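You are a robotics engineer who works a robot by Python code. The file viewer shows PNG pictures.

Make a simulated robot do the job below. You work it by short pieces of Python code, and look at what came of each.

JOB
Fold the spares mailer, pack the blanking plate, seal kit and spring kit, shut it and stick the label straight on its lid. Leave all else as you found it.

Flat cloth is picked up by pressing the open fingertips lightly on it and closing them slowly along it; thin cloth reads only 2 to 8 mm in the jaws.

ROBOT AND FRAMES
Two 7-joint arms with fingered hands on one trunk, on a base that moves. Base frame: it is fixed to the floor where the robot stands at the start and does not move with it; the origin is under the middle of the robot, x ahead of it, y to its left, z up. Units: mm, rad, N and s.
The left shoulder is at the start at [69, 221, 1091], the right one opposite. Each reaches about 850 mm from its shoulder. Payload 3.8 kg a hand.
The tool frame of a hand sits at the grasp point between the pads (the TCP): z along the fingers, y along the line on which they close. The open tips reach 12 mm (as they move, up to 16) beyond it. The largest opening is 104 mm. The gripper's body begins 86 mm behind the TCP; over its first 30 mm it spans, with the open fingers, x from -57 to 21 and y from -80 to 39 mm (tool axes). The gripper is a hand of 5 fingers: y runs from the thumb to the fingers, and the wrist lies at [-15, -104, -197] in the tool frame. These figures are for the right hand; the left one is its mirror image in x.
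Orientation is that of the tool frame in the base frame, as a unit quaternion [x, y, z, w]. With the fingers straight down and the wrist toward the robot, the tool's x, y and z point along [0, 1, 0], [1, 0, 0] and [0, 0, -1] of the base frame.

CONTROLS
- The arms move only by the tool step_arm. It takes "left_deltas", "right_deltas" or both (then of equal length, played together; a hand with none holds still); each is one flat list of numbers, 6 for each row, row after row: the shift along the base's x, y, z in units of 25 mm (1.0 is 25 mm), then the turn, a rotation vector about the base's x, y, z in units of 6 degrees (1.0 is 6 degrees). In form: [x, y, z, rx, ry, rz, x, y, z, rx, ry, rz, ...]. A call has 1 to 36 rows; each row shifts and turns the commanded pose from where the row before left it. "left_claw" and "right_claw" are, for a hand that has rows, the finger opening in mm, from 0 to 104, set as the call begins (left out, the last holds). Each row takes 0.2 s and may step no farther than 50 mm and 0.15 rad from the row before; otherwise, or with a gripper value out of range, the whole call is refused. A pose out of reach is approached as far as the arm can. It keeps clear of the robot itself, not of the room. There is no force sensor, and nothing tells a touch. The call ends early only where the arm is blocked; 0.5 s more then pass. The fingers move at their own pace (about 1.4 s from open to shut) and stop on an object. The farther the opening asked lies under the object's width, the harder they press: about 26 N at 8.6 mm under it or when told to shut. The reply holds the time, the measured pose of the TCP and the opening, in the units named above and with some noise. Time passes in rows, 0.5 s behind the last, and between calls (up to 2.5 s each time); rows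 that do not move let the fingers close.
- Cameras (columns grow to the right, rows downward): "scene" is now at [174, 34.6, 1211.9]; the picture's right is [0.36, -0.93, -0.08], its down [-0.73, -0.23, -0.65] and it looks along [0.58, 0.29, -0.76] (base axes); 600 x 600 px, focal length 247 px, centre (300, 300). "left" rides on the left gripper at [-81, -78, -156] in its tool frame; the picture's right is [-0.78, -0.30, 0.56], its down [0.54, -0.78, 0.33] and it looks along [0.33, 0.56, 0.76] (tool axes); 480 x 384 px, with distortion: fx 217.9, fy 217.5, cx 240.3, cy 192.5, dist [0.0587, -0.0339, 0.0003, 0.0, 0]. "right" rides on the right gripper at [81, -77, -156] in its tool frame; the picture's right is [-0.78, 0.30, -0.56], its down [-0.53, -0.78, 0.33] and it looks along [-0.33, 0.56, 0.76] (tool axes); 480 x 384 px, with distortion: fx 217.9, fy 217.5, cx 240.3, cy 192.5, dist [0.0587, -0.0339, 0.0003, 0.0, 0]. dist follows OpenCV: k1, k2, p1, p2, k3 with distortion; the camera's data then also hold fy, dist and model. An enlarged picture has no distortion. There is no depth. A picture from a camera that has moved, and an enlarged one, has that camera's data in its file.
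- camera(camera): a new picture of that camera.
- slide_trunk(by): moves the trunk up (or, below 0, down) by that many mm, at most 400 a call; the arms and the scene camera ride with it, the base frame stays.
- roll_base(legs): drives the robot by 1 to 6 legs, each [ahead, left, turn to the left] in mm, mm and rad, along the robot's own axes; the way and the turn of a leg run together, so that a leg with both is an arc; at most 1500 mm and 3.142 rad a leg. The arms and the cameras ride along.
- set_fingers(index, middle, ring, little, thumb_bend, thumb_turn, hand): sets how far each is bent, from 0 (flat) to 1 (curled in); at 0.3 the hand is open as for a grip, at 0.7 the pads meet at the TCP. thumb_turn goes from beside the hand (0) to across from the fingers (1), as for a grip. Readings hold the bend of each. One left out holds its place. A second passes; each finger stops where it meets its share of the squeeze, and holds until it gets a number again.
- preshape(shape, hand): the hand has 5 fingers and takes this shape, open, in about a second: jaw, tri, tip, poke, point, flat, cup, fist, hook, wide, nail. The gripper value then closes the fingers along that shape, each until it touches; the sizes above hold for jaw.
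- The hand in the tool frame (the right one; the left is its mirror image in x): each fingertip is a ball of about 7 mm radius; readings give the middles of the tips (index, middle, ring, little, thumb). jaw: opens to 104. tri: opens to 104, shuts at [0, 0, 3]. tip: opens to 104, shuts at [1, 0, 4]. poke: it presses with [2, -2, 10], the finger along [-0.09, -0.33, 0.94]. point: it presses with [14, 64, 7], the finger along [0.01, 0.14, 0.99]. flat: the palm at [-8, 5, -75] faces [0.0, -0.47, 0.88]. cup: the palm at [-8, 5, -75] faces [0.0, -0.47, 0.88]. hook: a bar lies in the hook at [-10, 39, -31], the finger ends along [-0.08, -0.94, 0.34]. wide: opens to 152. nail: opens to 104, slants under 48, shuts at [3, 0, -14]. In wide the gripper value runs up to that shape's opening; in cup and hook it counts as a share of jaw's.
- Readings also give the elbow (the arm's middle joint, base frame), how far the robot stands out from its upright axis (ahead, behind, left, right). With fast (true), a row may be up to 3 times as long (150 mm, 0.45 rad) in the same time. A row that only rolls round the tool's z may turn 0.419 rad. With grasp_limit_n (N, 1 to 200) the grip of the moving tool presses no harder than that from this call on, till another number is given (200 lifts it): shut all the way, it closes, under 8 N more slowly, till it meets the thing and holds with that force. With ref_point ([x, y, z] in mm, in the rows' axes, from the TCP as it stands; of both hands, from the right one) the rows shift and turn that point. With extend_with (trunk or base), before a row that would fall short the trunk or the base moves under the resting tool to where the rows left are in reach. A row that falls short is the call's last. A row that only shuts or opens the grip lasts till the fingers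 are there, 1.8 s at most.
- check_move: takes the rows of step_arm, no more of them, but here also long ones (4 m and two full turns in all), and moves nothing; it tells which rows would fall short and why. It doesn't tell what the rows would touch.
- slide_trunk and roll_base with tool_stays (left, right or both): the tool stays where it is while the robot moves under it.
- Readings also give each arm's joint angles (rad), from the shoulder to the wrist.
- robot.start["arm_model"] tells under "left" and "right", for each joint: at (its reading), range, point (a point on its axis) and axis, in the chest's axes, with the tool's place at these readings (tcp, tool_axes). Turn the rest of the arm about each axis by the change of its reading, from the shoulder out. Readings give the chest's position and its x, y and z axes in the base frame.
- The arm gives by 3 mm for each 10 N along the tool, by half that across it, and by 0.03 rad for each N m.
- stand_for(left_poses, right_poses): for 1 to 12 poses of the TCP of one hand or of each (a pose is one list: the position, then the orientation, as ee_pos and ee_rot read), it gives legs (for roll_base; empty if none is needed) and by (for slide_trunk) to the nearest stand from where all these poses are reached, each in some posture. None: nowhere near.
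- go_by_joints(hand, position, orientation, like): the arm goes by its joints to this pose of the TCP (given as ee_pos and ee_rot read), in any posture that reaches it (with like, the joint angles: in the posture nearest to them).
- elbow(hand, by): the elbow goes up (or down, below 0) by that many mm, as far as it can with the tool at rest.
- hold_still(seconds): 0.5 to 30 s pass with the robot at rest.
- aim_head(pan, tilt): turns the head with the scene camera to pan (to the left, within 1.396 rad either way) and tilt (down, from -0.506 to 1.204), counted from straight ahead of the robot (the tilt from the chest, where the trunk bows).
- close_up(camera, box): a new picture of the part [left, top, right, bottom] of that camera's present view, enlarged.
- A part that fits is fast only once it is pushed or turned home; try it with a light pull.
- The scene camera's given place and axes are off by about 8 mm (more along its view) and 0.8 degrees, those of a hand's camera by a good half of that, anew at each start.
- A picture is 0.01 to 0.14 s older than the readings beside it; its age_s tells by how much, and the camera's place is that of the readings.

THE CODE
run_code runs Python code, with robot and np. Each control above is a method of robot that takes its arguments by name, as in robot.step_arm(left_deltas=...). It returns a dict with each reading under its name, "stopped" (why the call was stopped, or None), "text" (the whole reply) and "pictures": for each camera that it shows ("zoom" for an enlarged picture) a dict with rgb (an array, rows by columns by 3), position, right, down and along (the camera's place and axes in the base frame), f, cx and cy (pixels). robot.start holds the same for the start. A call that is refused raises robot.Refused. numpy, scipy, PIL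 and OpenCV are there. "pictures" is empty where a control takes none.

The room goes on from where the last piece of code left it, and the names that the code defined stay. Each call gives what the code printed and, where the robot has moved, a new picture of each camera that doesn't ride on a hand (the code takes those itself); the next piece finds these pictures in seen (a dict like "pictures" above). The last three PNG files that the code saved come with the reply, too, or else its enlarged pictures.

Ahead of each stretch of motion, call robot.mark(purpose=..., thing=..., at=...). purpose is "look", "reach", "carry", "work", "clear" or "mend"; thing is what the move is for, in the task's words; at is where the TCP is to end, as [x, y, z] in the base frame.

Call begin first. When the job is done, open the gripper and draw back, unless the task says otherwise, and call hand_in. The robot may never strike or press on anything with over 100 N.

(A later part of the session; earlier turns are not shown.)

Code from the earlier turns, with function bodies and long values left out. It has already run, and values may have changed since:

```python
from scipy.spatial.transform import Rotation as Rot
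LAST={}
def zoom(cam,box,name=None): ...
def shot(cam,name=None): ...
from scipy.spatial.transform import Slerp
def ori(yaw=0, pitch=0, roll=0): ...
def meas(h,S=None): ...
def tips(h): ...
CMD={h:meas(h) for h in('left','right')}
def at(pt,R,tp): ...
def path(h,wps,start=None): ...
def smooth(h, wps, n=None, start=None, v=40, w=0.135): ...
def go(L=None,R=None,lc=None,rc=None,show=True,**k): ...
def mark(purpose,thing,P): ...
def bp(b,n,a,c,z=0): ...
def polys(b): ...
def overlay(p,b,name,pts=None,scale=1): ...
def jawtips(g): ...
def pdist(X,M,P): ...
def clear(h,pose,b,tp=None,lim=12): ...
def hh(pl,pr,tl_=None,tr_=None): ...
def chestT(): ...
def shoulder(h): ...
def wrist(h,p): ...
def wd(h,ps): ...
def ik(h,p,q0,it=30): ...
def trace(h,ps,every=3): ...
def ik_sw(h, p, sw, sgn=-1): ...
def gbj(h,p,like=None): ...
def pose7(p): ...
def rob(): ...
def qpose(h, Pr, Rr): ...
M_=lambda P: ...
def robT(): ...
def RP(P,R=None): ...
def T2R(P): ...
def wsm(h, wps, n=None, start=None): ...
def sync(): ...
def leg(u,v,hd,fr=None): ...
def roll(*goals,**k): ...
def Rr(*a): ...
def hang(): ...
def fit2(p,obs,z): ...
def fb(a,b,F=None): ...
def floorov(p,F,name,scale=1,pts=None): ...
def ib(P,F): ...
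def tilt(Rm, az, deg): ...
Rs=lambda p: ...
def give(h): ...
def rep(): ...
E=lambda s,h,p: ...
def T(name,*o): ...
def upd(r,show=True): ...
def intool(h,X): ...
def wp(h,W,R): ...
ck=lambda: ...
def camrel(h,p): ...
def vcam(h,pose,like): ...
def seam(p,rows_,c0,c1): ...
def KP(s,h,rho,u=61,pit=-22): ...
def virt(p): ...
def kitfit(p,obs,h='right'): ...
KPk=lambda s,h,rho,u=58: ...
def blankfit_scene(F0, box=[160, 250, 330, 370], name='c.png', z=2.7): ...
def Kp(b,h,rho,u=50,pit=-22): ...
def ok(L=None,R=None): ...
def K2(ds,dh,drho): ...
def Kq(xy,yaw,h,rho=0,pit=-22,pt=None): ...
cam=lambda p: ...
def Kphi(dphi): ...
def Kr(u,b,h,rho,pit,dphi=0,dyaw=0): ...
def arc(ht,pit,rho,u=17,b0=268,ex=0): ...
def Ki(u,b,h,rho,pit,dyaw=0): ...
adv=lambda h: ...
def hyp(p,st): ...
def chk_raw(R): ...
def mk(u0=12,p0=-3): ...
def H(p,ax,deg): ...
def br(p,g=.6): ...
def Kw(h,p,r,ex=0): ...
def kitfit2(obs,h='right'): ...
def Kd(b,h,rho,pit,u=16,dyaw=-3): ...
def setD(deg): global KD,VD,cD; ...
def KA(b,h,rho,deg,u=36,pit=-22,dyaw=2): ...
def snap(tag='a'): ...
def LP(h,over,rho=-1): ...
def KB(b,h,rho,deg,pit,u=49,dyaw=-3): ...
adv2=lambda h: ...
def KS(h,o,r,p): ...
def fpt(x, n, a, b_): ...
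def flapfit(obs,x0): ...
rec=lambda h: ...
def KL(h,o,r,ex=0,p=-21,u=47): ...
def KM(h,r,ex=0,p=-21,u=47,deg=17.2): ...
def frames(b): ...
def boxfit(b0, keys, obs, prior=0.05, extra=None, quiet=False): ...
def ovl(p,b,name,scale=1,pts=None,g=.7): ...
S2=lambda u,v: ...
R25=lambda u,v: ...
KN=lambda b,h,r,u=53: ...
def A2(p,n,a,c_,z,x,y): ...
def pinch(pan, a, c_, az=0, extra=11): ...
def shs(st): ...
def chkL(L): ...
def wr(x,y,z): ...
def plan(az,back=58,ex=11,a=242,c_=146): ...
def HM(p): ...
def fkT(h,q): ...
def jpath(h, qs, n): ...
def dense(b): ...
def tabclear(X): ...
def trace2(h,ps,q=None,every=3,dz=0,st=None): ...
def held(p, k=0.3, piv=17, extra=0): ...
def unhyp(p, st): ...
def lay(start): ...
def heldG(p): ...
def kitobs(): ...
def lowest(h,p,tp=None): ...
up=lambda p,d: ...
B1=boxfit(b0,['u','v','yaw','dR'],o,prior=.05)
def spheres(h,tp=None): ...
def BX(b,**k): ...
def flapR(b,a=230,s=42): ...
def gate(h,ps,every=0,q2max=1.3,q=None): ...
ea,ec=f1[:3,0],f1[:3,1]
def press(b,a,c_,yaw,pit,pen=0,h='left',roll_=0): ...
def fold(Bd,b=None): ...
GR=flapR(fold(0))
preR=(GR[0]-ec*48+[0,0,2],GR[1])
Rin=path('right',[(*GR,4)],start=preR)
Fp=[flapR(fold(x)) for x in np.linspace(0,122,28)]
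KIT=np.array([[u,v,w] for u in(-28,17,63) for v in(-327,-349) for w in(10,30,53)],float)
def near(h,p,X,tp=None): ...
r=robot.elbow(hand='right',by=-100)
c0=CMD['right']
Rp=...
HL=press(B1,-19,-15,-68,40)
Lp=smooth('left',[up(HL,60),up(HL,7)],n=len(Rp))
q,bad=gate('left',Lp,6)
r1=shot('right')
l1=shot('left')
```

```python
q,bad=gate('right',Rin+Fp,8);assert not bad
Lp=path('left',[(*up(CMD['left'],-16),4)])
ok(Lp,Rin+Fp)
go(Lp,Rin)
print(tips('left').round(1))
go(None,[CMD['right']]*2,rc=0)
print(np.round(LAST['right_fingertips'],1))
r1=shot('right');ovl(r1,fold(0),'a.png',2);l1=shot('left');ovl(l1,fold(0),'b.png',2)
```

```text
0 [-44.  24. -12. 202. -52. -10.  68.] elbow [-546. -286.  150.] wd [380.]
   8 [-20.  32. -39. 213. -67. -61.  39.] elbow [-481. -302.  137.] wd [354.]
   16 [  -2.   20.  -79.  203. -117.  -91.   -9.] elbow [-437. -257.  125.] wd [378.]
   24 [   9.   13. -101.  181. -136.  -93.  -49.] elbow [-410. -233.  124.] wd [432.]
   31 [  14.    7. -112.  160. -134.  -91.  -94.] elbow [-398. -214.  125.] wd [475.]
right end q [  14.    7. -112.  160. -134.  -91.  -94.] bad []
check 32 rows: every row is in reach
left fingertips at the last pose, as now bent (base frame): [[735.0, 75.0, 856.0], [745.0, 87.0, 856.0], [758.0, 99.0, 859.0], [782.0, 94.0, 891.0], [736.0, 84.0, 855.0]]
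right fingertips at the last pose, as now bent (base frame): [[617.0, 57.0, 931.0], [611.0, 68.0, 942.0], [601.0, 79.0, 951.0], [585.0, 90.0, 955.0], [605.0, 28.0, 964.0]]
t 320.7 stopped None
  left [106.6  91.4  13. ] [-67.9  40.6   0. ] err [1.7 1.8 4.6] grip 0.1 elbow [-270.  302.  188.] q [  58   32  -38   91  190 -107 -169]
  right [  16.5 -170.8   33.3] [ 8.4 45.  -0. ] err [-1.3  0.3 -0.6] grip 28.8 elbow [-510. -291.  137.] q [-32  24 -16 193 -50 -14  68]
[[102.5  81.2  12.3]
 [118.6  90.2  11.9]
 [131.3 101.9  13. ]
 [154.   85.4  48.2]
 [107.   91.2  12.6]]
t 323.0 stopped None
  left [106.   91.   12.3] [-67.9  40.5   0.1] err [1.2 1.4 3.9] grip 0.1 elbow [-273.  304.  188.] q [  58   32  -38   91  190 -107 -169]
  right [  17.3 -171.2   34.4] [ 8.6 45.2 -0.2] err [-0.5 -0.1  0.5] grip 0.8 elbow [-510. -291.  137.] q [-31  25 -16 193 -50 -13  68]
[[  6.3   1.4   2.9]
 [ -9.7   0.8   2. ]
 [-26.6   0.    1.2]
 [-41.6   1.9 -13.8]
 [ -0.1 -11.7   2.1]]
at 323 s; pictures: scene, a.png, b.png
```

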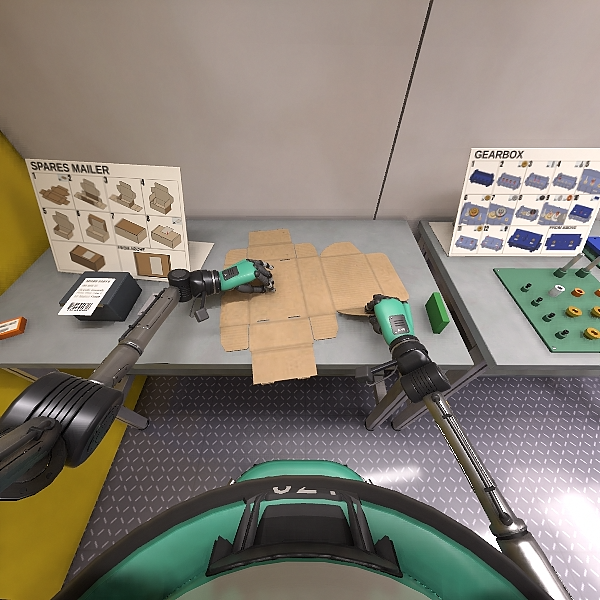

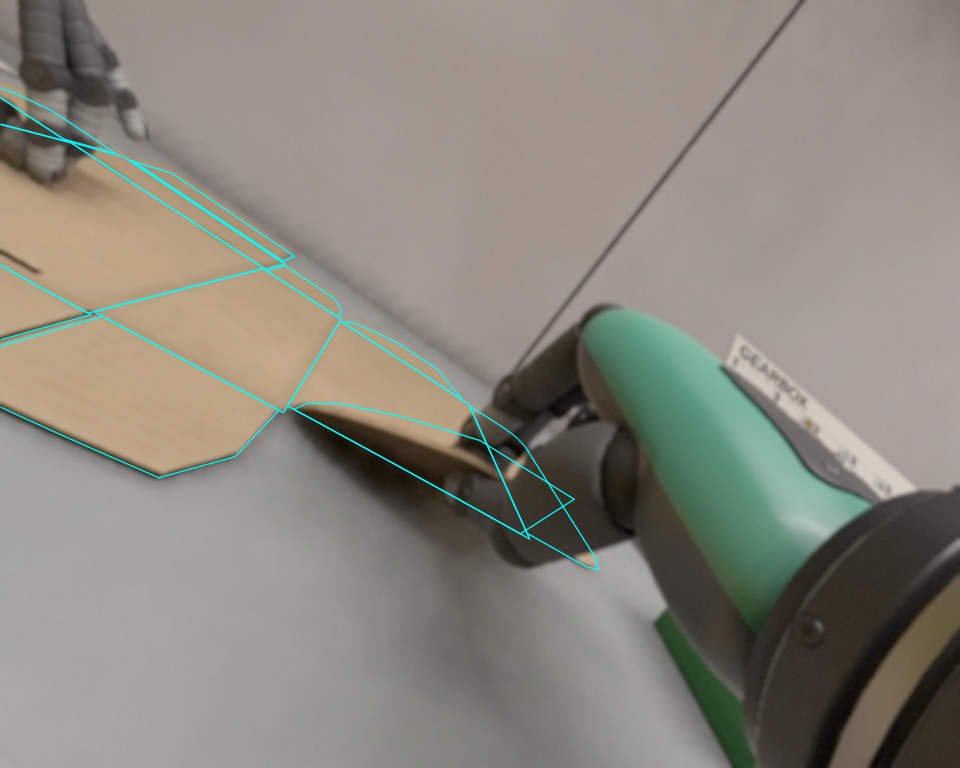

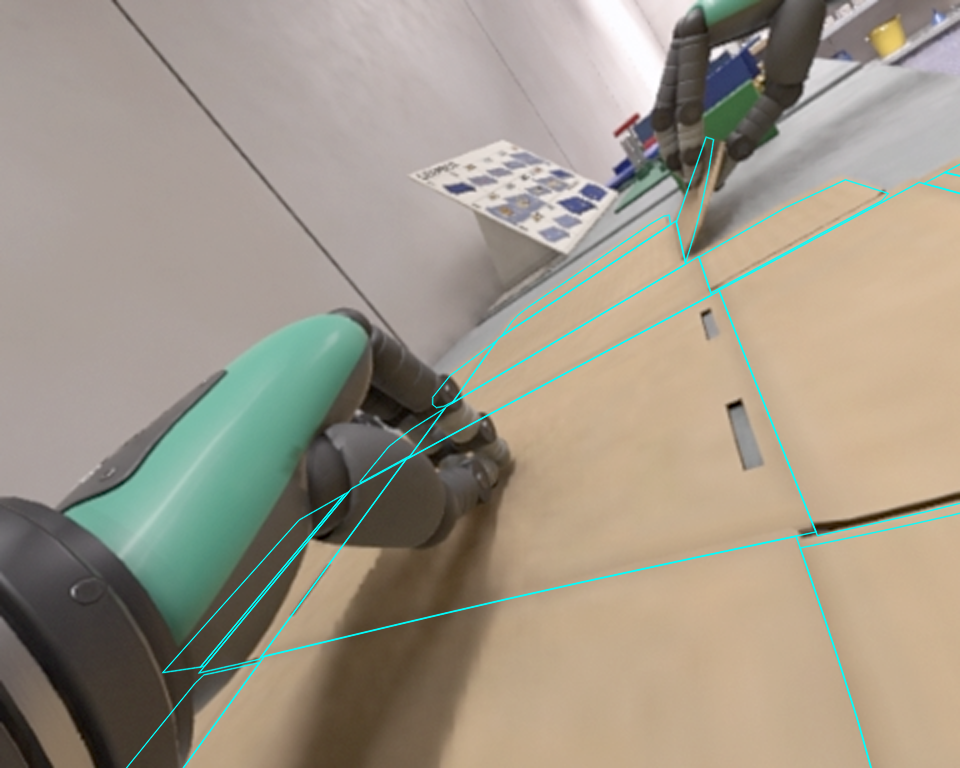

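```python
def flapR(b,a=230,s=42):
    M=frames(b)['dR'];y=M[:3,2];z=M[:3,1];R=np.c_[np.cross(y,z),y,z];return at((M@[a,-107.5-s,0,1])[:3],R,[0,-4,3])
def fold(Bd,b=None): return BX(b or B1,B=Bd,lid=.5*min(Bd,35),dR=np.interp(Bd,[0,25,70,125],[43,50,44,30]))
Fp=[flapR(fold(x)) for x in np.linspace(0,80,19)[1:]]
ok(None,Fp);mark('work','spares mailer',Fp[-1][0])
go(None,Fp)
r1=shot('right');ovl(r1,fold(80),'a.png',2);l1=shot('left');ovl(l1,fold(80),'b.png',2)
ps=zoom('scene',[190,180,400,390]);ovl(ps,fold(80),'c.png',2,g=.8)
```

```text
check 18 rows: every row is in reach
right fingertips at the last pose, as now bent (base frame): [[655.0, -29.0, 993.0], [654.0, -27.0, 1009.0], [651.0, -24.0, 1027.0], [637.0, -18.0, 1039.0], [651.0, -39.0, 1000.0]]
t 327.0 stopped None
  left [105.6  90.8  12.3] [-67.9  40.5   0.1] err [0.8 1.2 3.9] grip 0.1 elbow [-271.  309.  193.] q [  58   34  -42   91  194 -105 -170]
  right [ -9.5  13.7 149.9] [ 56.9  -5.6 -95.4] err [-0.1  3.   0.6] grip 0.2 elbow [-405. -246.  127.] q [  11   17 -100  187 -130  -97  -35]
at 327 s; pictures: scene, a.png, b.png, c.png
```

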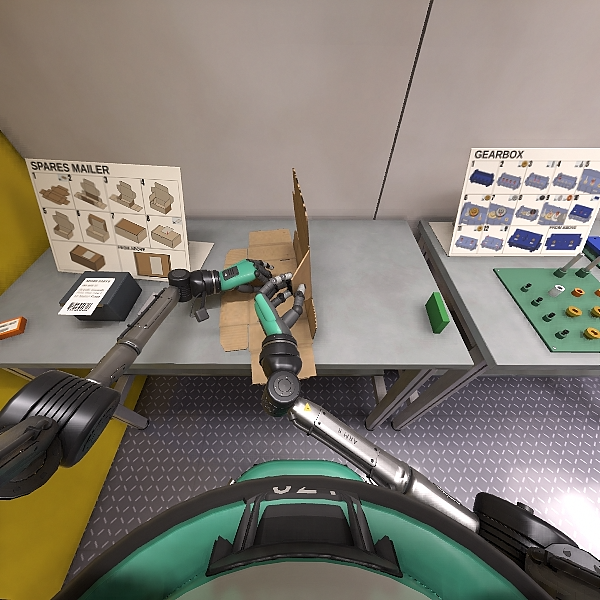

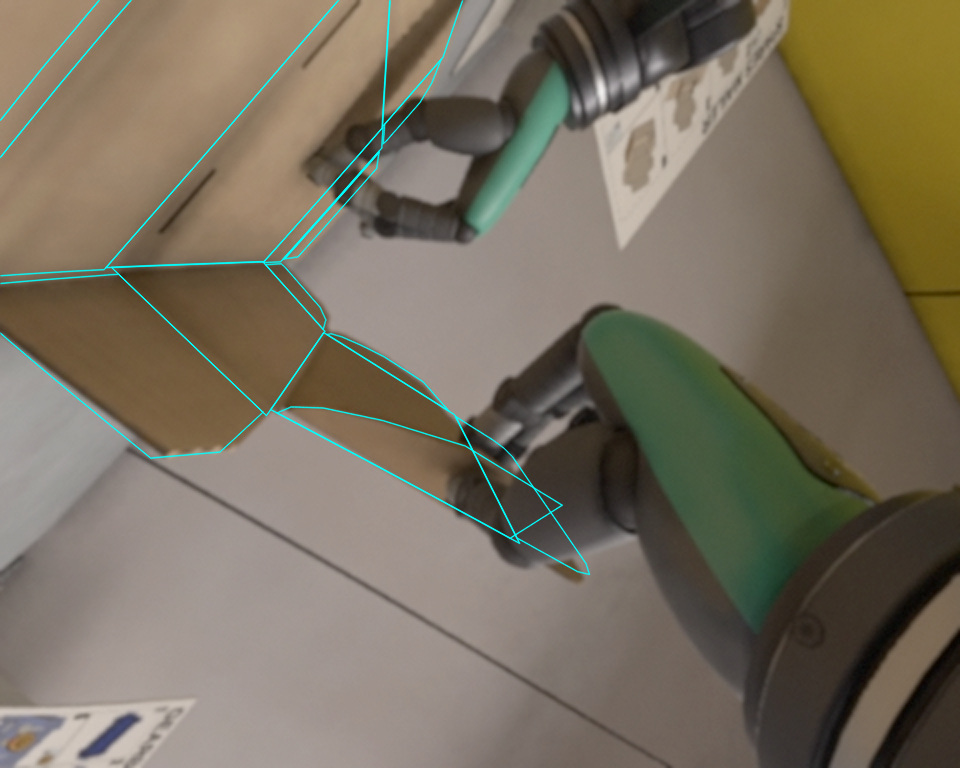

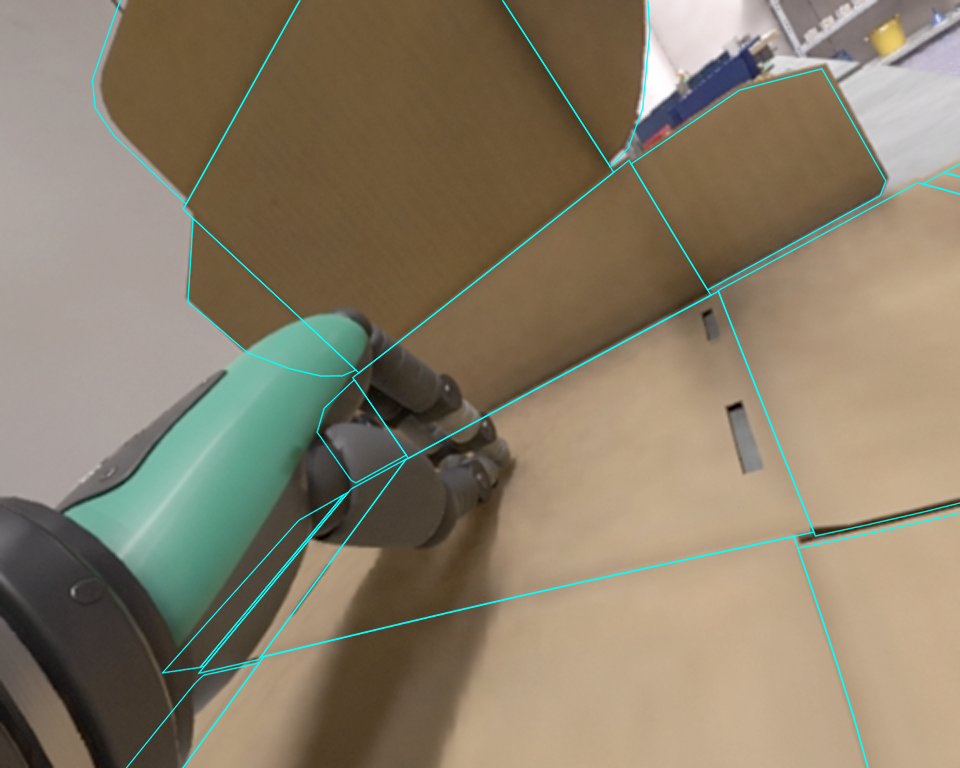

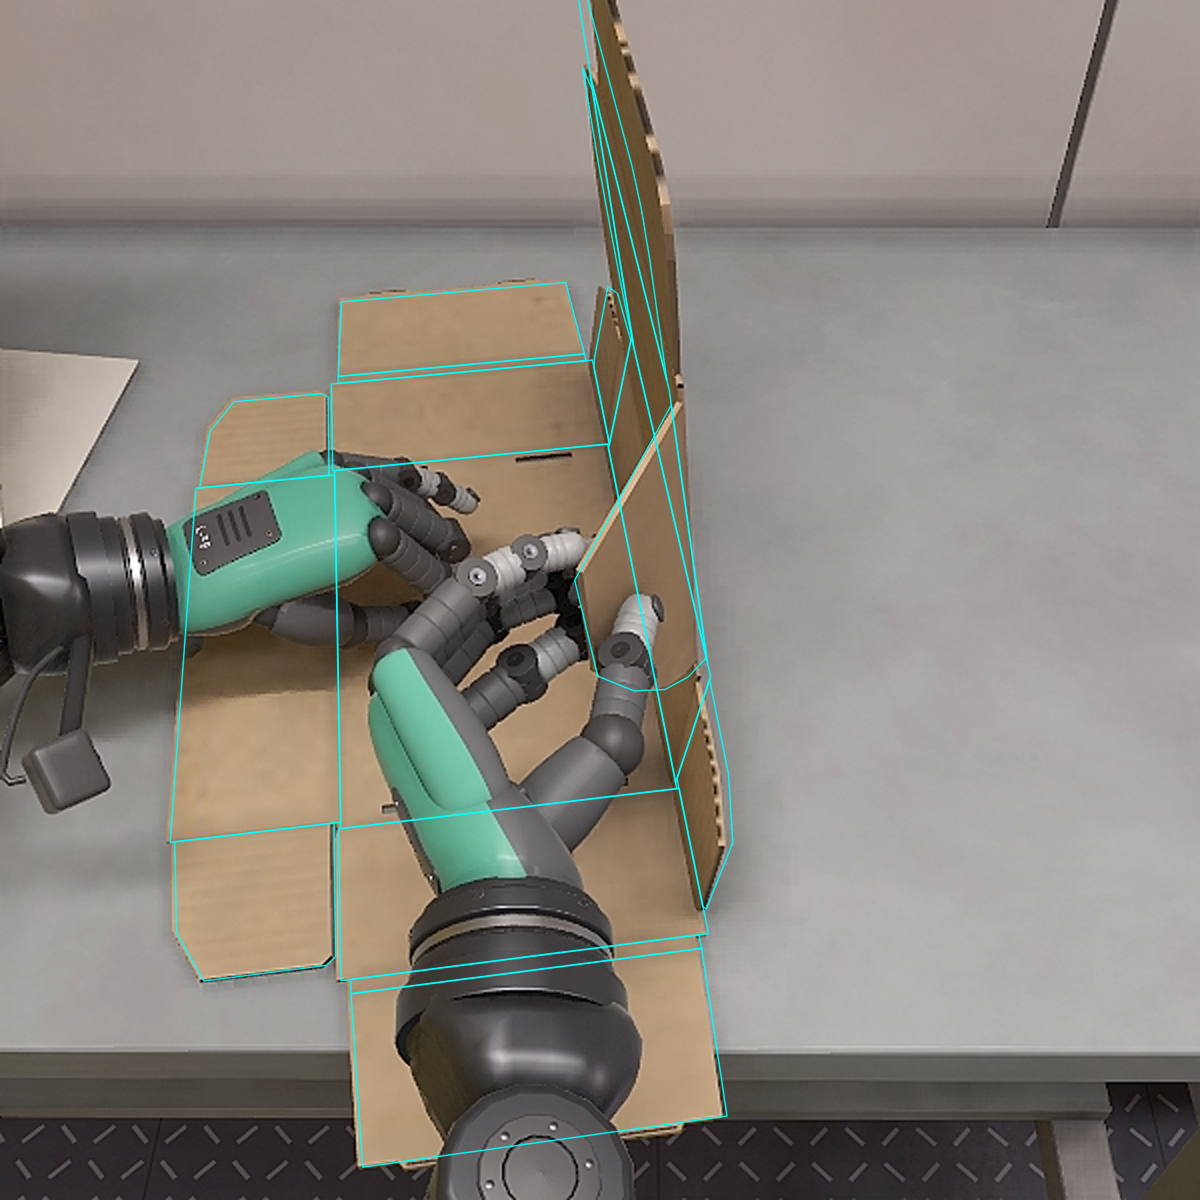

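```python
def fold(Bd,b=None): return BX(b or B1,B=Bd,lid=np.interp(Bd,[0,35,80,100],[0,17.5,17.5,14]),dR=np.interp(Bd,[0,25,70,125],[43,50,44,30]))
mL=meas('left')
for Bd in(110,116,122): print(Bd,{k:v for k,v in clear('left',mL,fold(Bd),None,25).items() if k not in('base','table')},hh(mL,flapR(fold(Bd))),{k:v for k,v in clear('right',flapR(fold(Bd)),fold(Bd),None,25).items() if k!='dR'})
Fp=[flapR(fold(x)) for x in np.linspace(80,122,12)[1:]]
q,bad=gate('right',Fp,5);assert not bad;ok(None,Fp)
go(None,Fp)
r1=shot('right');ovl(r1,fold(122),'a.png',2);l1=shot('left');ovl(l1,fold(122),'b.png',2)
ps=zoom('scene',[190,180,400,390]);ovl(ps,fold(122),'c.png',2,g=.8)
```

```text
110 {'F': ('thumb', 23.8)} ('cam', 'ring', 52) {}
116 {'F': ('thumb', 23.8)} ('cam', 'little', 40) {}
122 {'F': ('thumb', 23.8), 'lid': ('little', 21.7)} ('cam', 'little', 30) {}
   0 [  11.   17. -101.  185. -130.  -96.  -39.] elbow [-403. -245.  124.] wd [421.]
   5 [  15.   14. -109.  175. -131.  -95.  -61.] elbow [-394. -234.  125.] wd [444.]
   10 [  18.    9. -116.  162. -129.  -94.  -88.] elbow [-386. -220.  126.] wd [472.]
right end q [  18.    9. -116.  162. -129.  -94.  -88.] bad []
check 11 rows: every row is in reach
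right fingertips at the last pose, as now bent (base frame): [[613.0, 42.0, 947.0], [606.0, 52.0, 958.0], [599.0, 62.0, 969.0], [582.0, 72.0, 974.0], [608.0, 36.0, 958.0]]
t 329.6 stopped None
  left [105.6  90.8  12.3] [-67.9  40.5   0.1] err [0.8 1.2 3.9] grip 0.1 elbow [-271.  309.  193.] q [  58   34  -42   91  194 -105 -170]
  right [-26.9  95.4 101.3] [  57.4  -38.2 -118.2] err [0.5 1.2 0.5] grip 0.2 elbow [-389. -218.  129.] q [  18    8 -116  161 -131  -94  -88]
at 330 s; pictures: scene, a.png, b.png, c.png
```

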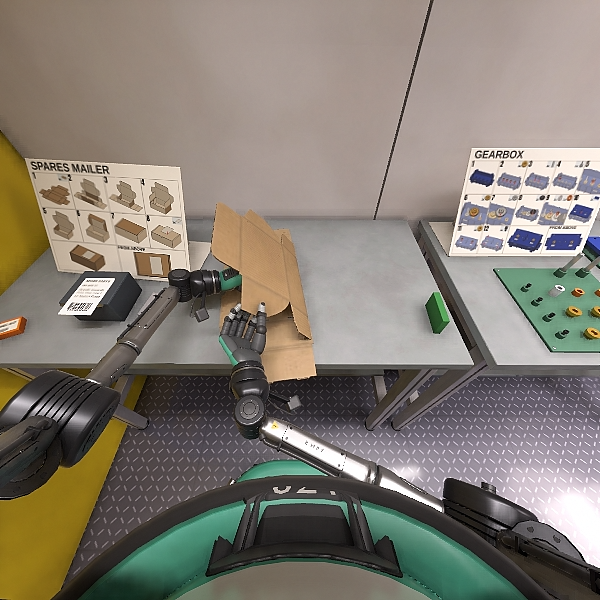

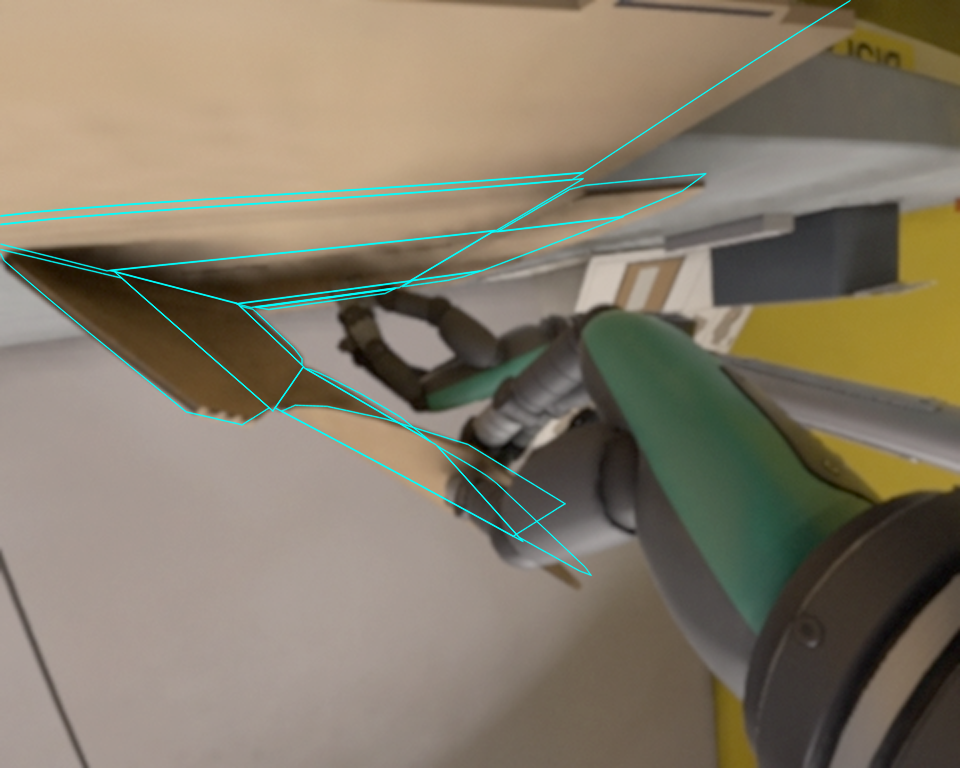

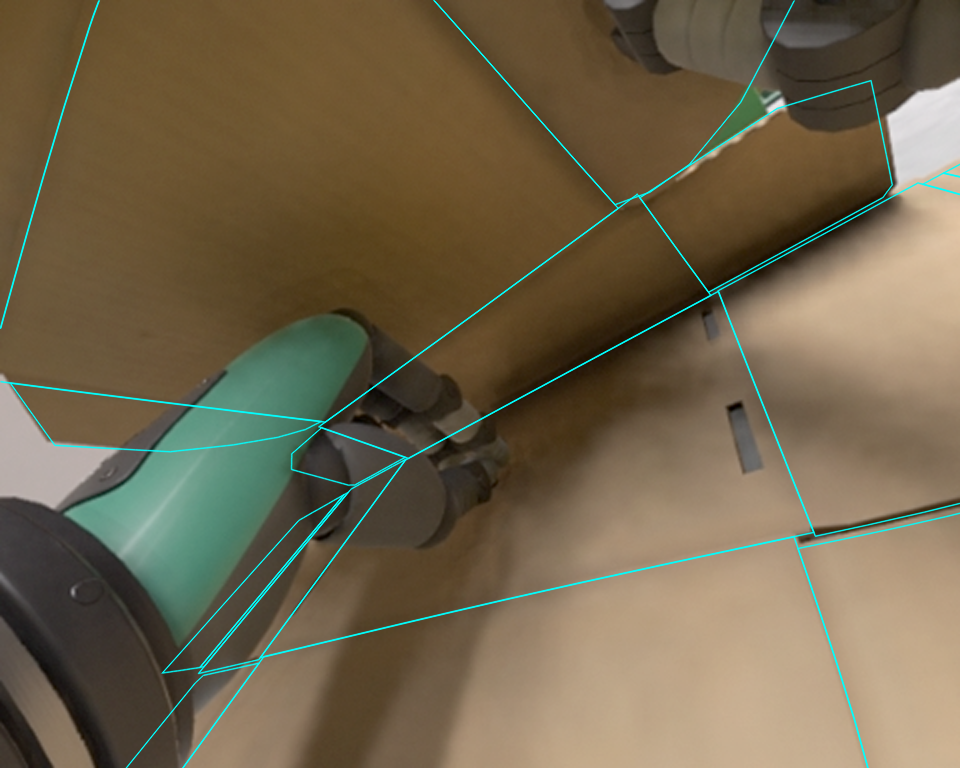

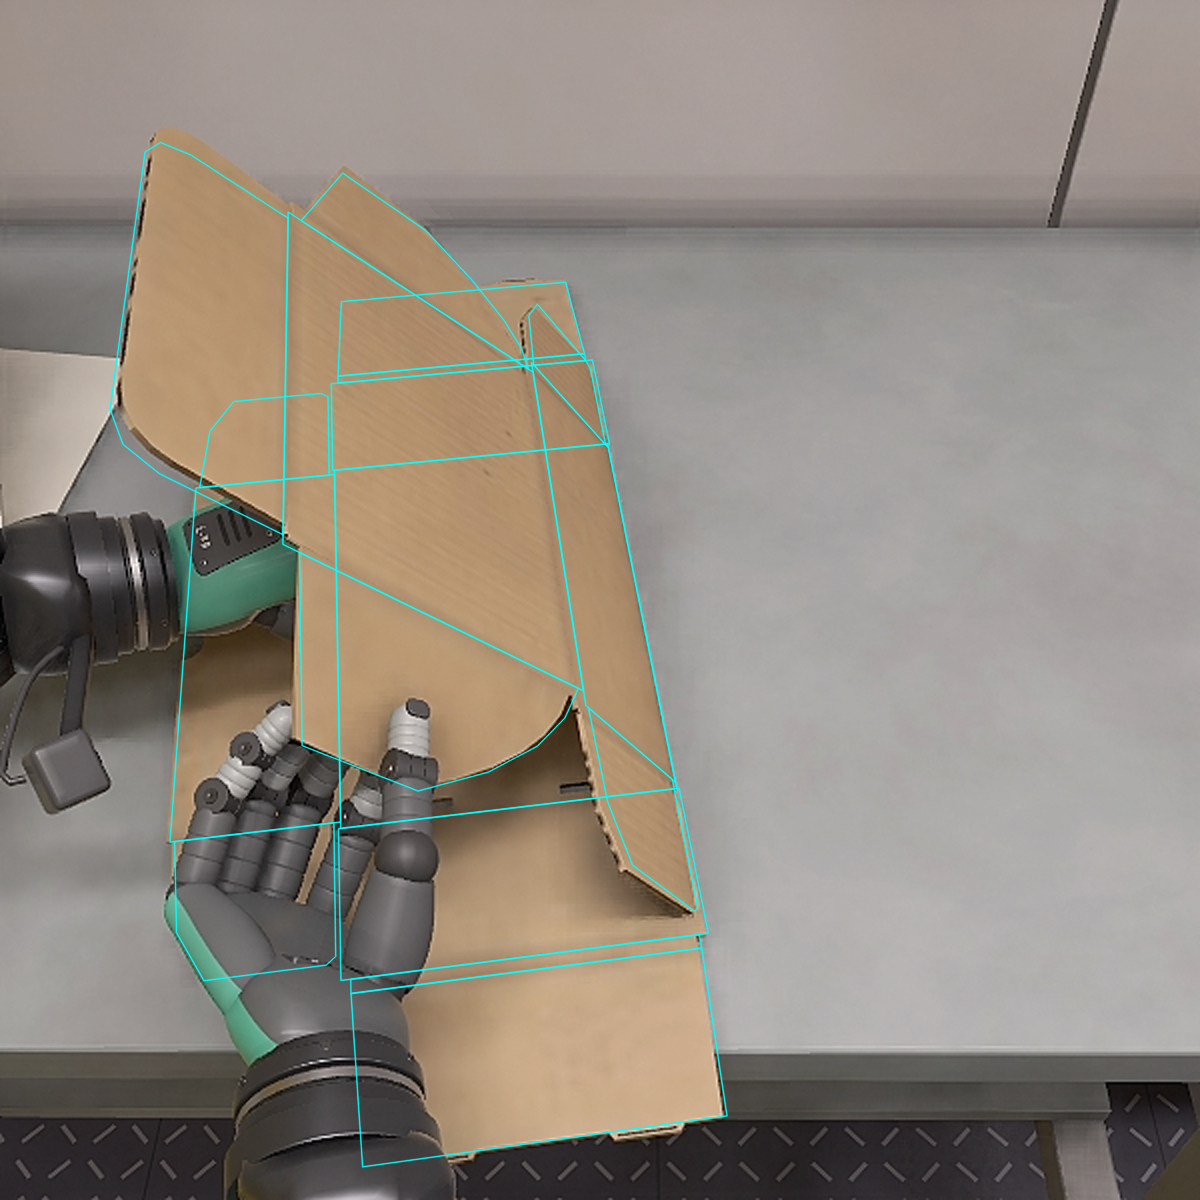

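```python
def back(t): return BX(B1,B=122-36*t,lid=14*(1-t),dR=31+9*t)
Fp=[flapR(back(t)) for t in np.linspace(0,1,10)[1:]]
Lp=[CMD['left']]*7+path('left',[(*up(CMD['left'],34),3)]);ok(Lp,Fp)
go(Lp,Fp)
r1=shot('right');ovl(r1,back(1),'a.png',2);l1=shot('left');ovl(l1,back(1),'b.png',2)
ps=zoom('scene',[190,160,420,390]);ovl(ps,back(1),'c.png',2,g=.8)
```

```text
check 10 rows: every row is in reach
left fingertips at the last pose, as now bent (base frame): [[735.0, 73.0, 891.0], [747.0, 87.0, 890.0], [756.0, 101.0, 891.0], [783.0, 95.0, 925.0], [736.0, 84.0, 891.0]]
right fingertips at the last pose, as now bent (base frame): [[658.0, -36.0, 1001.0], [658.0, -36.0, 1017.0], [656.0, -38.0, 1034.0], [644.0, -34.0, 1050.0], [655.0, -47.0, 1005.0]]
t 332.2 stopped None
  left [104.7  90.   40.9] [-67.9  40.1  -0. ] err [-0.1  0.4 -1.5] grip 0.1 elbow [-279.  324.  187.] q [  56   39  -43  105  191 -103 -157]
  right [ -9.    2.3 156.2] [ 58.4   2.7 -87.5] err [-0.1  0.2 -1. ] grip 0.2 elbow [-413. -255.  126.] q [   7   20  -95  196 -123  -92  -25]
at 332 s; pictures: scene, a.png, b.png, c.png
```

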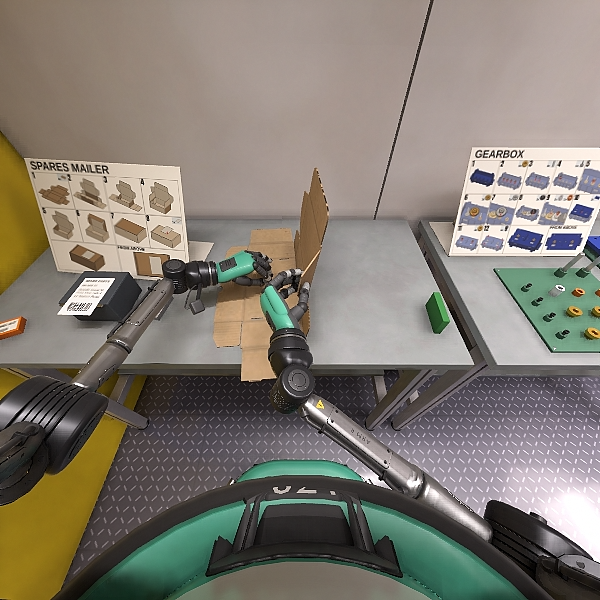

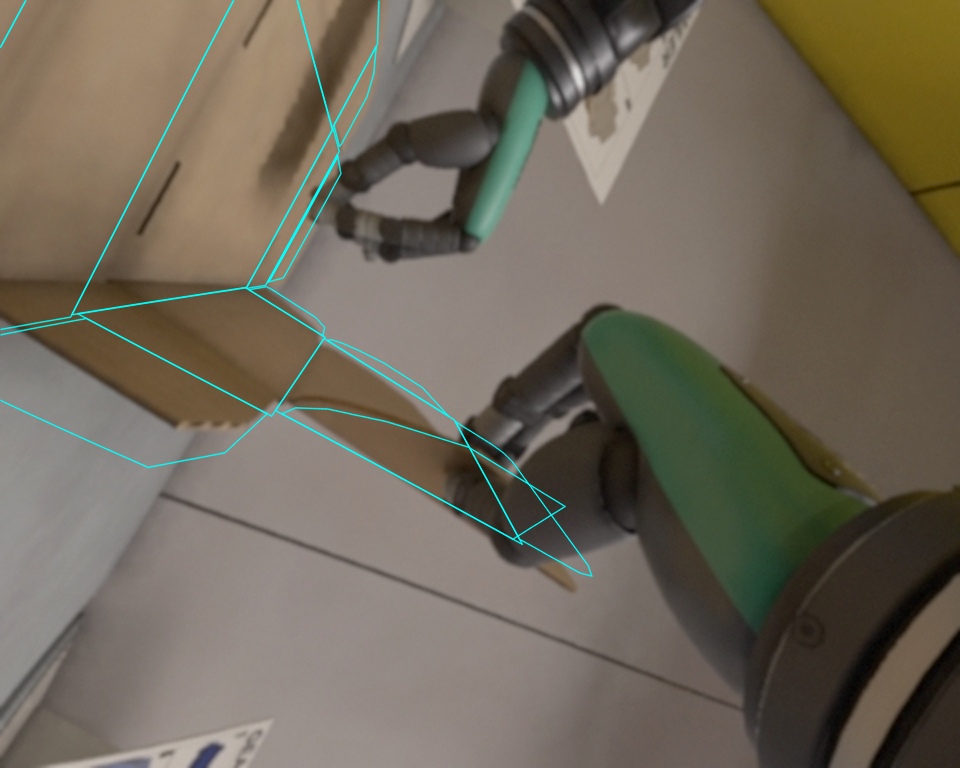

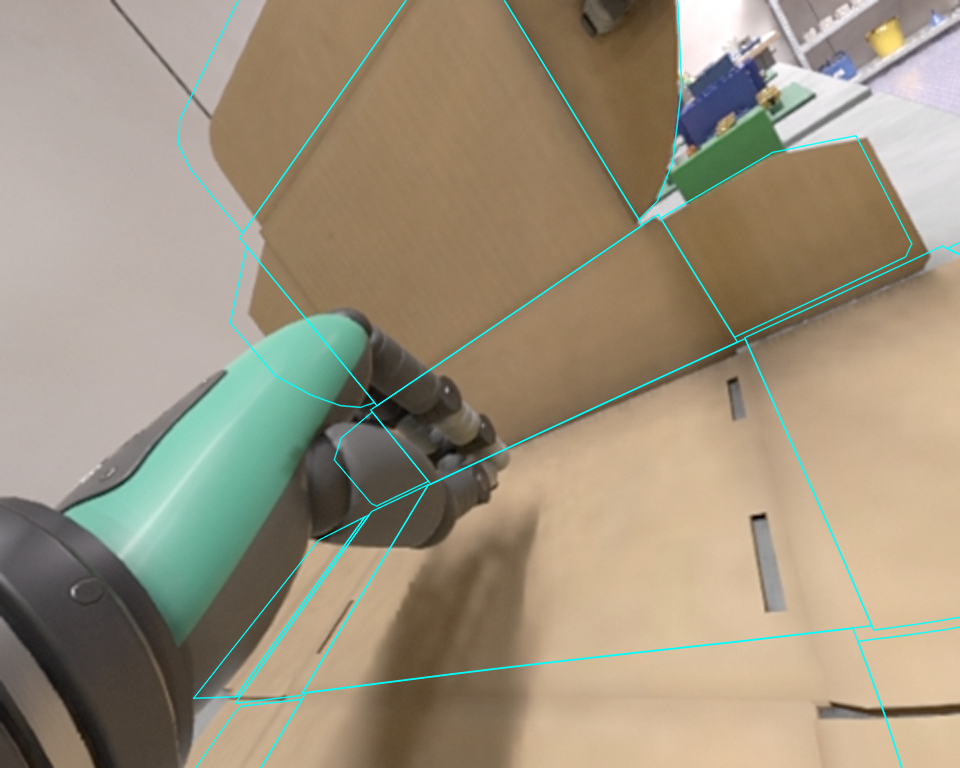

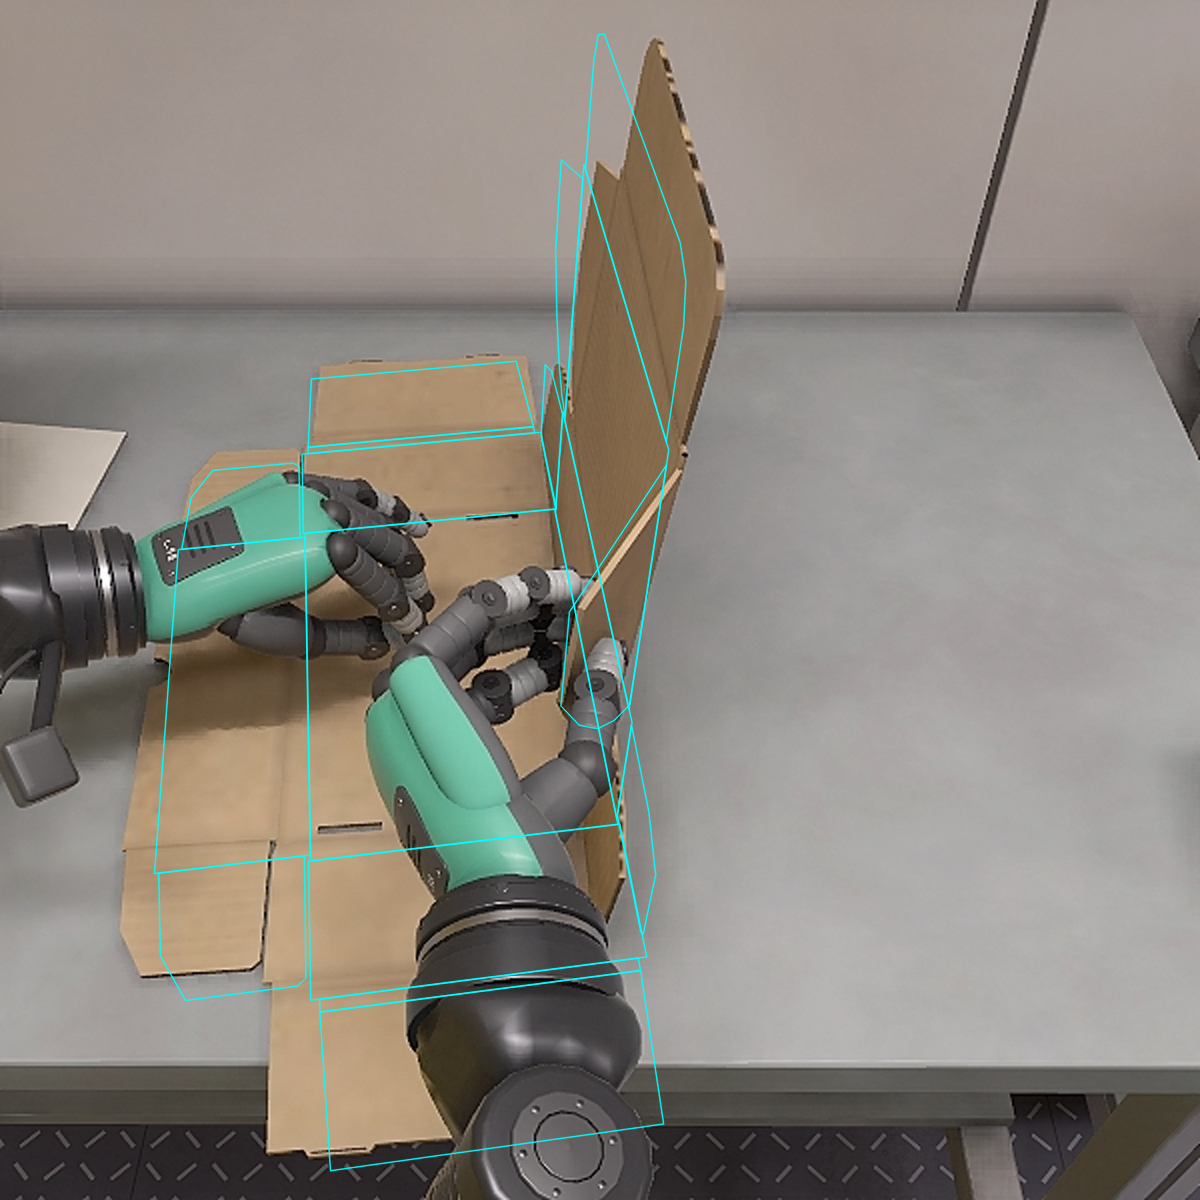

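```python
o=[];z=1.35
for n,a,c_,x,y in[('F',-151,-115.5,123,850),('base',-76,-119,274,841),('eFR',-133,-186.5,141,974),('iR',-70,-274,267,1152),('iL',-70,274,321,366),('iL',70,274,527,355),('lid',299,-107.5,686,452),('dR',268,-173.5,583,606),('dL',268,173.5,598,162),('lid',299,107.5,620,180),('eBR',133,-186.5,622,876)]: A2(ps,n,a,c_,z,x,y)
for n,a,c_,x,y in[('base',76,-119,742,349),('base',-76,-119,822,712),('eBR',133,-186.5,866,139),('eBR',83,-186.5,929,256),('lid',152,-107.5,641,219),('lid',299,107.5,259,230)]: A2(l1,n,a,c_,z,x,y)
for n,a,c_,x,y in[('base',76,-119,106,283),('lid',152,-107.5,277,401),('eBR',133,-186.5,177,425)]: A2(r1,n,a,c_,z,x,y)
B2=boxfit(back(1),['u','v','yaw','B','lid','dR','tuck','w','tilt','eBR'],o,prior=.05)
mR=meas('right');f=frames(B2);print('TCP on flap',(np.linalg.inv(f['dR'])@np.r_[mR[0],1])[:3].round(1),(mR[1].T@f['dR'][:3,:3]).round(2).tolist())
ovl(ps,B2,'c.png',2,g=.8);ovl(l1,B2,'b.png',2)
```

```text
{'u': 126.1, 'v': 87.3, 'yaw': -85.1, 'B': 74.9, 'lid': 6.7, 'dR': 35.7, 'tuck': 0.0, 'w': 3.1, 'tilt': -0.6, 'eBR': 0.8}
res [0.6 1.5 0.7 0.8 0.6 0.3 1.5 0.9 1.8 7.8 1.6 1.  5.2 1.3 0.6 4.2 1.9 2.3 2.6 0.5]
TCP on flap [ 227.8 -154.4    6.2] [[-1.0, 0.04, -0.06], [-0.06, 0.01, 1.0], [0.04, 1.0, -0.01]]
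at 332 s; pictures: c.png, b.png
```

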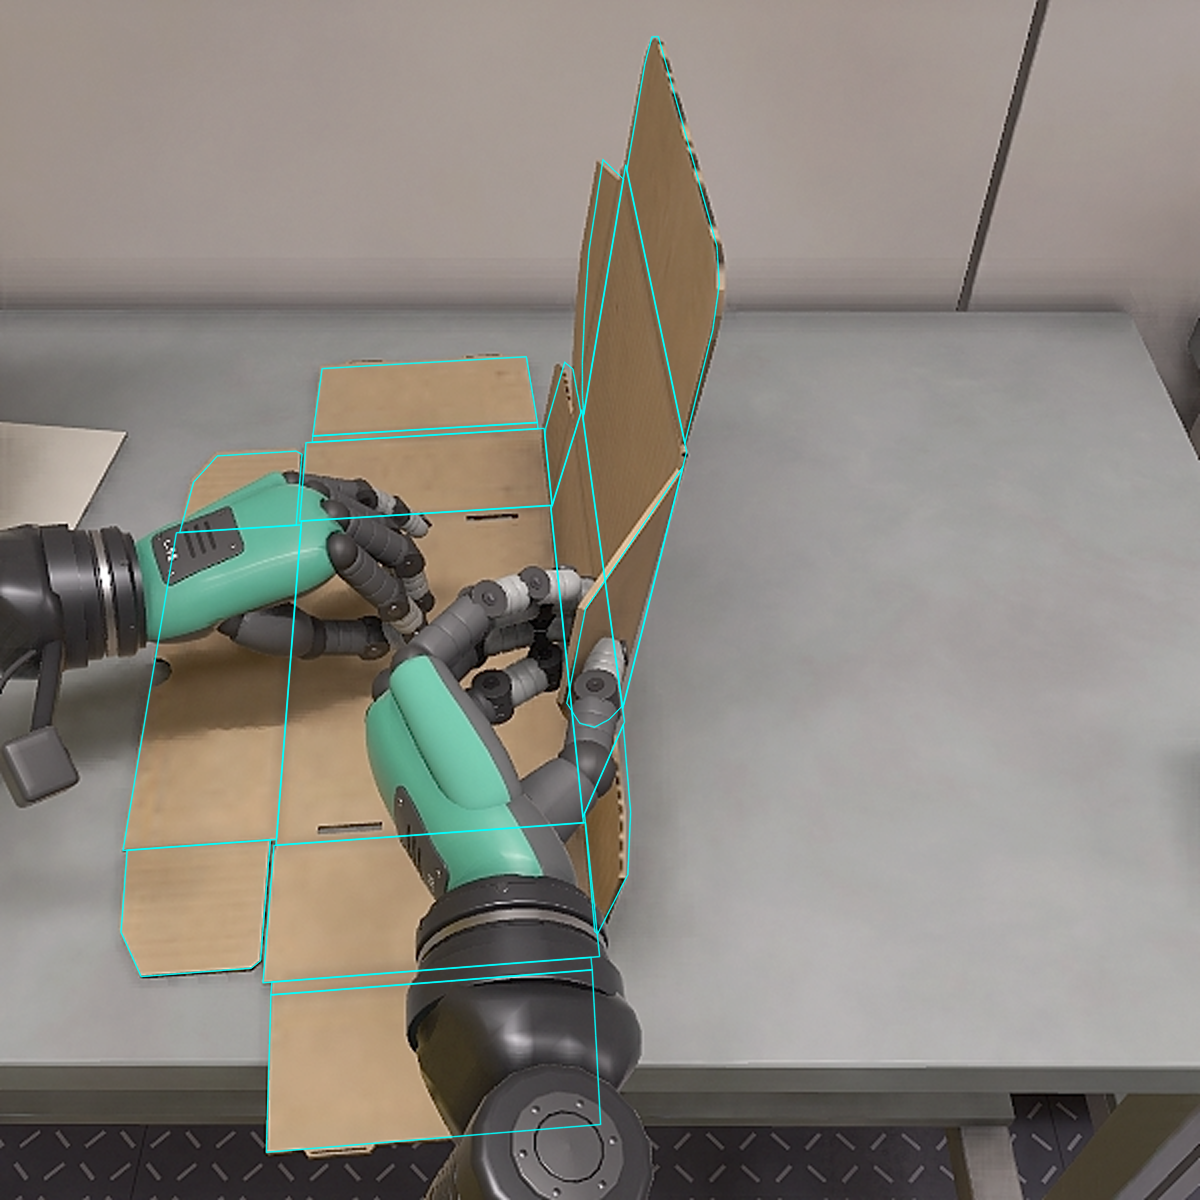

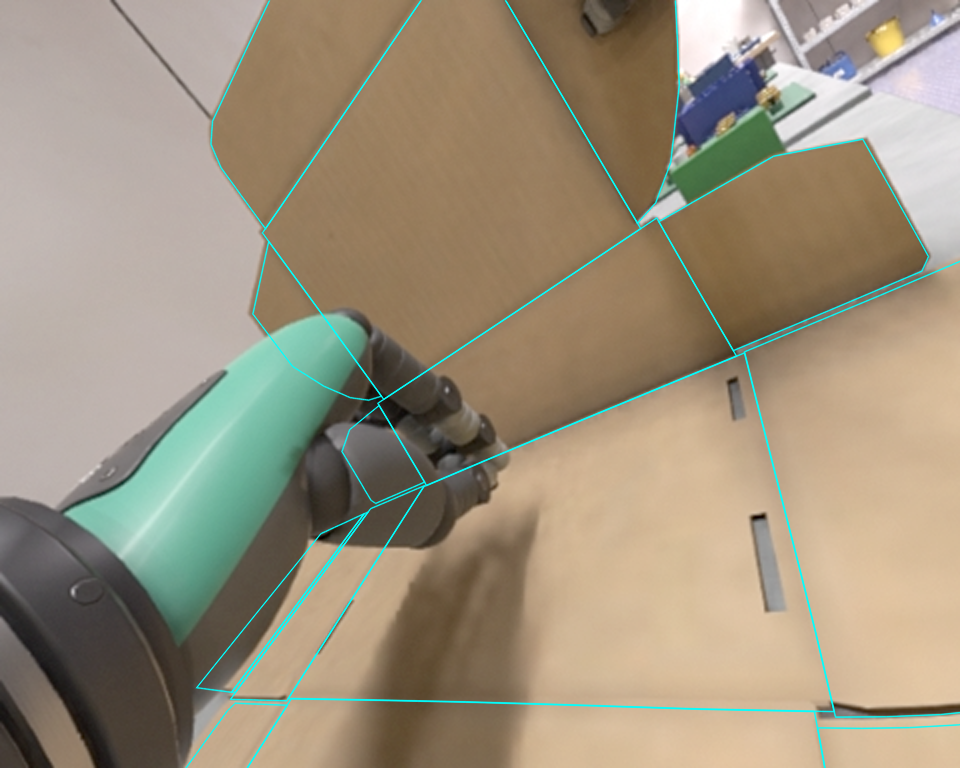

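```python
REL=np.linalg.inv(frames(B2)['dR'])@HM(CMD['right'])
def byflap(b):
    M=frames(b)['dR']@REL;return M[:3,3],M[:3,:3]
def turn(t):
    s_=t*t*(3-2*t)
    return BX(B2,yaw=B2['yaw']*(1-t)+3*t,u=np.interp(t,[0,.5,1],[B2['u'],25,-66]),v=np.interp(t,[0,.25,.55,1],[B2['v'],50,15,20]),dR=36+10*s_,B=75-2*t,lid=6.7*(1-t)+2*t,w=B2['w']+3*np.sin(np.pi*min(t*1.1,1)))
ts=np.linspace(0,1,21)[1:];Rp=[byflap(turn(t)) for t in ts]
q,bad=gate('right',Rp,5)
for t,p in list(zip(ts,Rp))[::3]+[(1,Rp[-1])]:
    X=dense(turn(t));k=X[:,0]>100;print(round(t,2),p[0].round(),'vmax',X[:,1].max().round(),'vmax u>100',X[k,1].max().round(),'vmin',X[:,1].min().round(),'umin',X[:,0].min().round(),near('right',p,KIT),lowest('right',p))
L0_=(np.array([-70,190,175.]),ori(-60,20))
Lp=smooth('left',[(CMD['left'][0]+[-30,50,70],ori(-65,33)),L0_],n=9);q,badL=gate('left',Lp,4)
print([clear('left',L0_,turn(t),None,40) for t in(0,.3,.6,1)],hh(L0_,Rp[-1]))
```

```text
0 [   5.   31.  -92.  205. -115.  -85.  -24.] elbow [-419. -288.  130.] wd [374.]
   5 [ -5.  83. -68. 225. -97. -40.   5.] elbow [-435. -424.  203.] wd [322.]
   10 [ -27.   75.  -15.  213. -108.   37.   28.] elbow [-477. -417.  199.] wd [354.]
   15 [ -0.  76. -20. 187. -94.  82.  26.] elbow [-420. -417.  198.] wd [417.]
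   19 [ 29.  70. -36. 161. -90. 117.  25.] elbow [-356. -401.  199.] wd [474.]
right end q [ 29.  70. -36. 161. -90. 117.  25.] bad []
0.05 [-12. -16. 158.] vmax 250.0 vmax u>100 250.0 vmin -59.0 umin -166.0 ('thumb', 308.6) ('cam', 85.6)
0.2 [-16. -66. 160.] vmax 254.0 vmax u>100 254.0 vmin -112.0 umin -194.0 ('thumb', 257.6) ('cam', 89.2)
0.35 [ -14. -105.  161.] vmax 255.0 vmax u>100 255.0 vmin -179.0 umin -208.0 ('cam', 197.9) ('cam', 83.6)
0.5 [  -9. -134.  162.] vmax 273.0 vmax u>100 273.0 vmin -232.0 umin -208.0 ('cam', 144.7) ('cam', 72.8)
0.65 [   2. -141.  161.] vmax 291.0 vmax u>100 265.0 vmin -259.0 umin -207.0 ('cam', 101.1) ('cam', 61.0)
0.8 [  11. -134.  161.] vmax 301.0 vmax u>100 265.0 vmin -265.0 umin -211.0 ('cam', 62.5) ('cam', 58.2)
Traceback (most recent call last):
  File "code217", line 11, in <module>
    X=dense(turn(t));k=X[:,0]>100;print(round(t,2),p[0].round(),'vmax',X[:,1].max().round(),'vmax u>100',X[k,1].max().round(),'vmin',X[:,1].min().round(),'umin',X[:,0].min().round(),near('right',p,KIT),lowest('right',p))
                                                                                                         ~~~~~~~~~~^^
ValueError: zero-size array to reduction operation maximum which has no identity
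at 332 s; pictures: none, as the robot has not moved
```

```python
print([near('right',p,KIT) for p in Rp[-4:]])
L0_=(np.array([-90,200,175.]),ori(-55,20))
Lp=smooth('left',[(CMD['left'][0]+[-30,50,70],ori(-63,33)),L0_],n=9);q,badL=gate('left',Lp,4)
cl=[clear('left',L0_,turn(t),None,30) for t in(0,.3,.6,1)];print(cl,hh(L0_,Rp[-1]))
assert not bad and not badL and not any(cl)
Rall=[CMD['right']]*4+Rp
ok(Lp,Rall);mark('carry','spares mailer',Rp[-1][0])
go(Lp,Rall)
r1=shot('right');ovl(r1,turn(1),'a.png',2);l1=shot('left');ovl(l1,turn(1),'b.png',2)
ps=zoom('scene',[150,170,440,460]);ovl(ps,turn(1),'c.png',2,g=.8)
```

```text
[('cam', 50.4), ('cam', 39.2), ('cam', 30.1), ('cam', 24.1)]
   0 [  52.   49.  -43.  124.  187.  -98. -141.] elbow [-294.  348.  194.] wd [540.]
   4 [ 36.  87. -38. 177. 175. -86. -93.] elbow [-354.  438.  236.] wd [440.]
   8 [-53. 125.  36. 230. 172. -69. -62.] elbow [-462.  502.  331.] wd [308.]
left end q [-53. 125.  36. 230. 172. -69. -62.] bad []
[{}, {}, {}, {}] ('index', 'ring', 285)
check 24 rows: every row is in reach
left fingertips at the last pose, as now bent (base frame): [[517.0, 116.0, 1020.0], [525.0, 132.0, 1020.0], [535.0, 145.0, 1025.0], [566.0, 142.0, 1047.0], [516.0, 126.0, 1022.0]]
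right fingertips at the last pose, as now bent (base frame): [[719.0, -131.0, 1003.0], [721.0, -131.0, 1019.0], [725.0, -132.0, 1036.0], [720.0, -141.0, 1053.0], [730.0, -137.0, 1007.0]]
t 337.7 stopped None
  left [-88.3 200.3 173.7] [-55.1  20.    0.2] err [ 1.7  0.3 -1.3] grip 0.1 elbow [-462.  495.  304.] q [-43 116  30 230 166 -77 -60]
  right [  20.4 -110.3  160.4] [136.    6.6 -81.2] err [-0.5  0.9  0.5] grip 0.2 elbow [-357. -397.  199.] q [ 29  70 -35 161 -91 118  26]
at 338 s; pictures: scene, a.png, b.png, c.png
```

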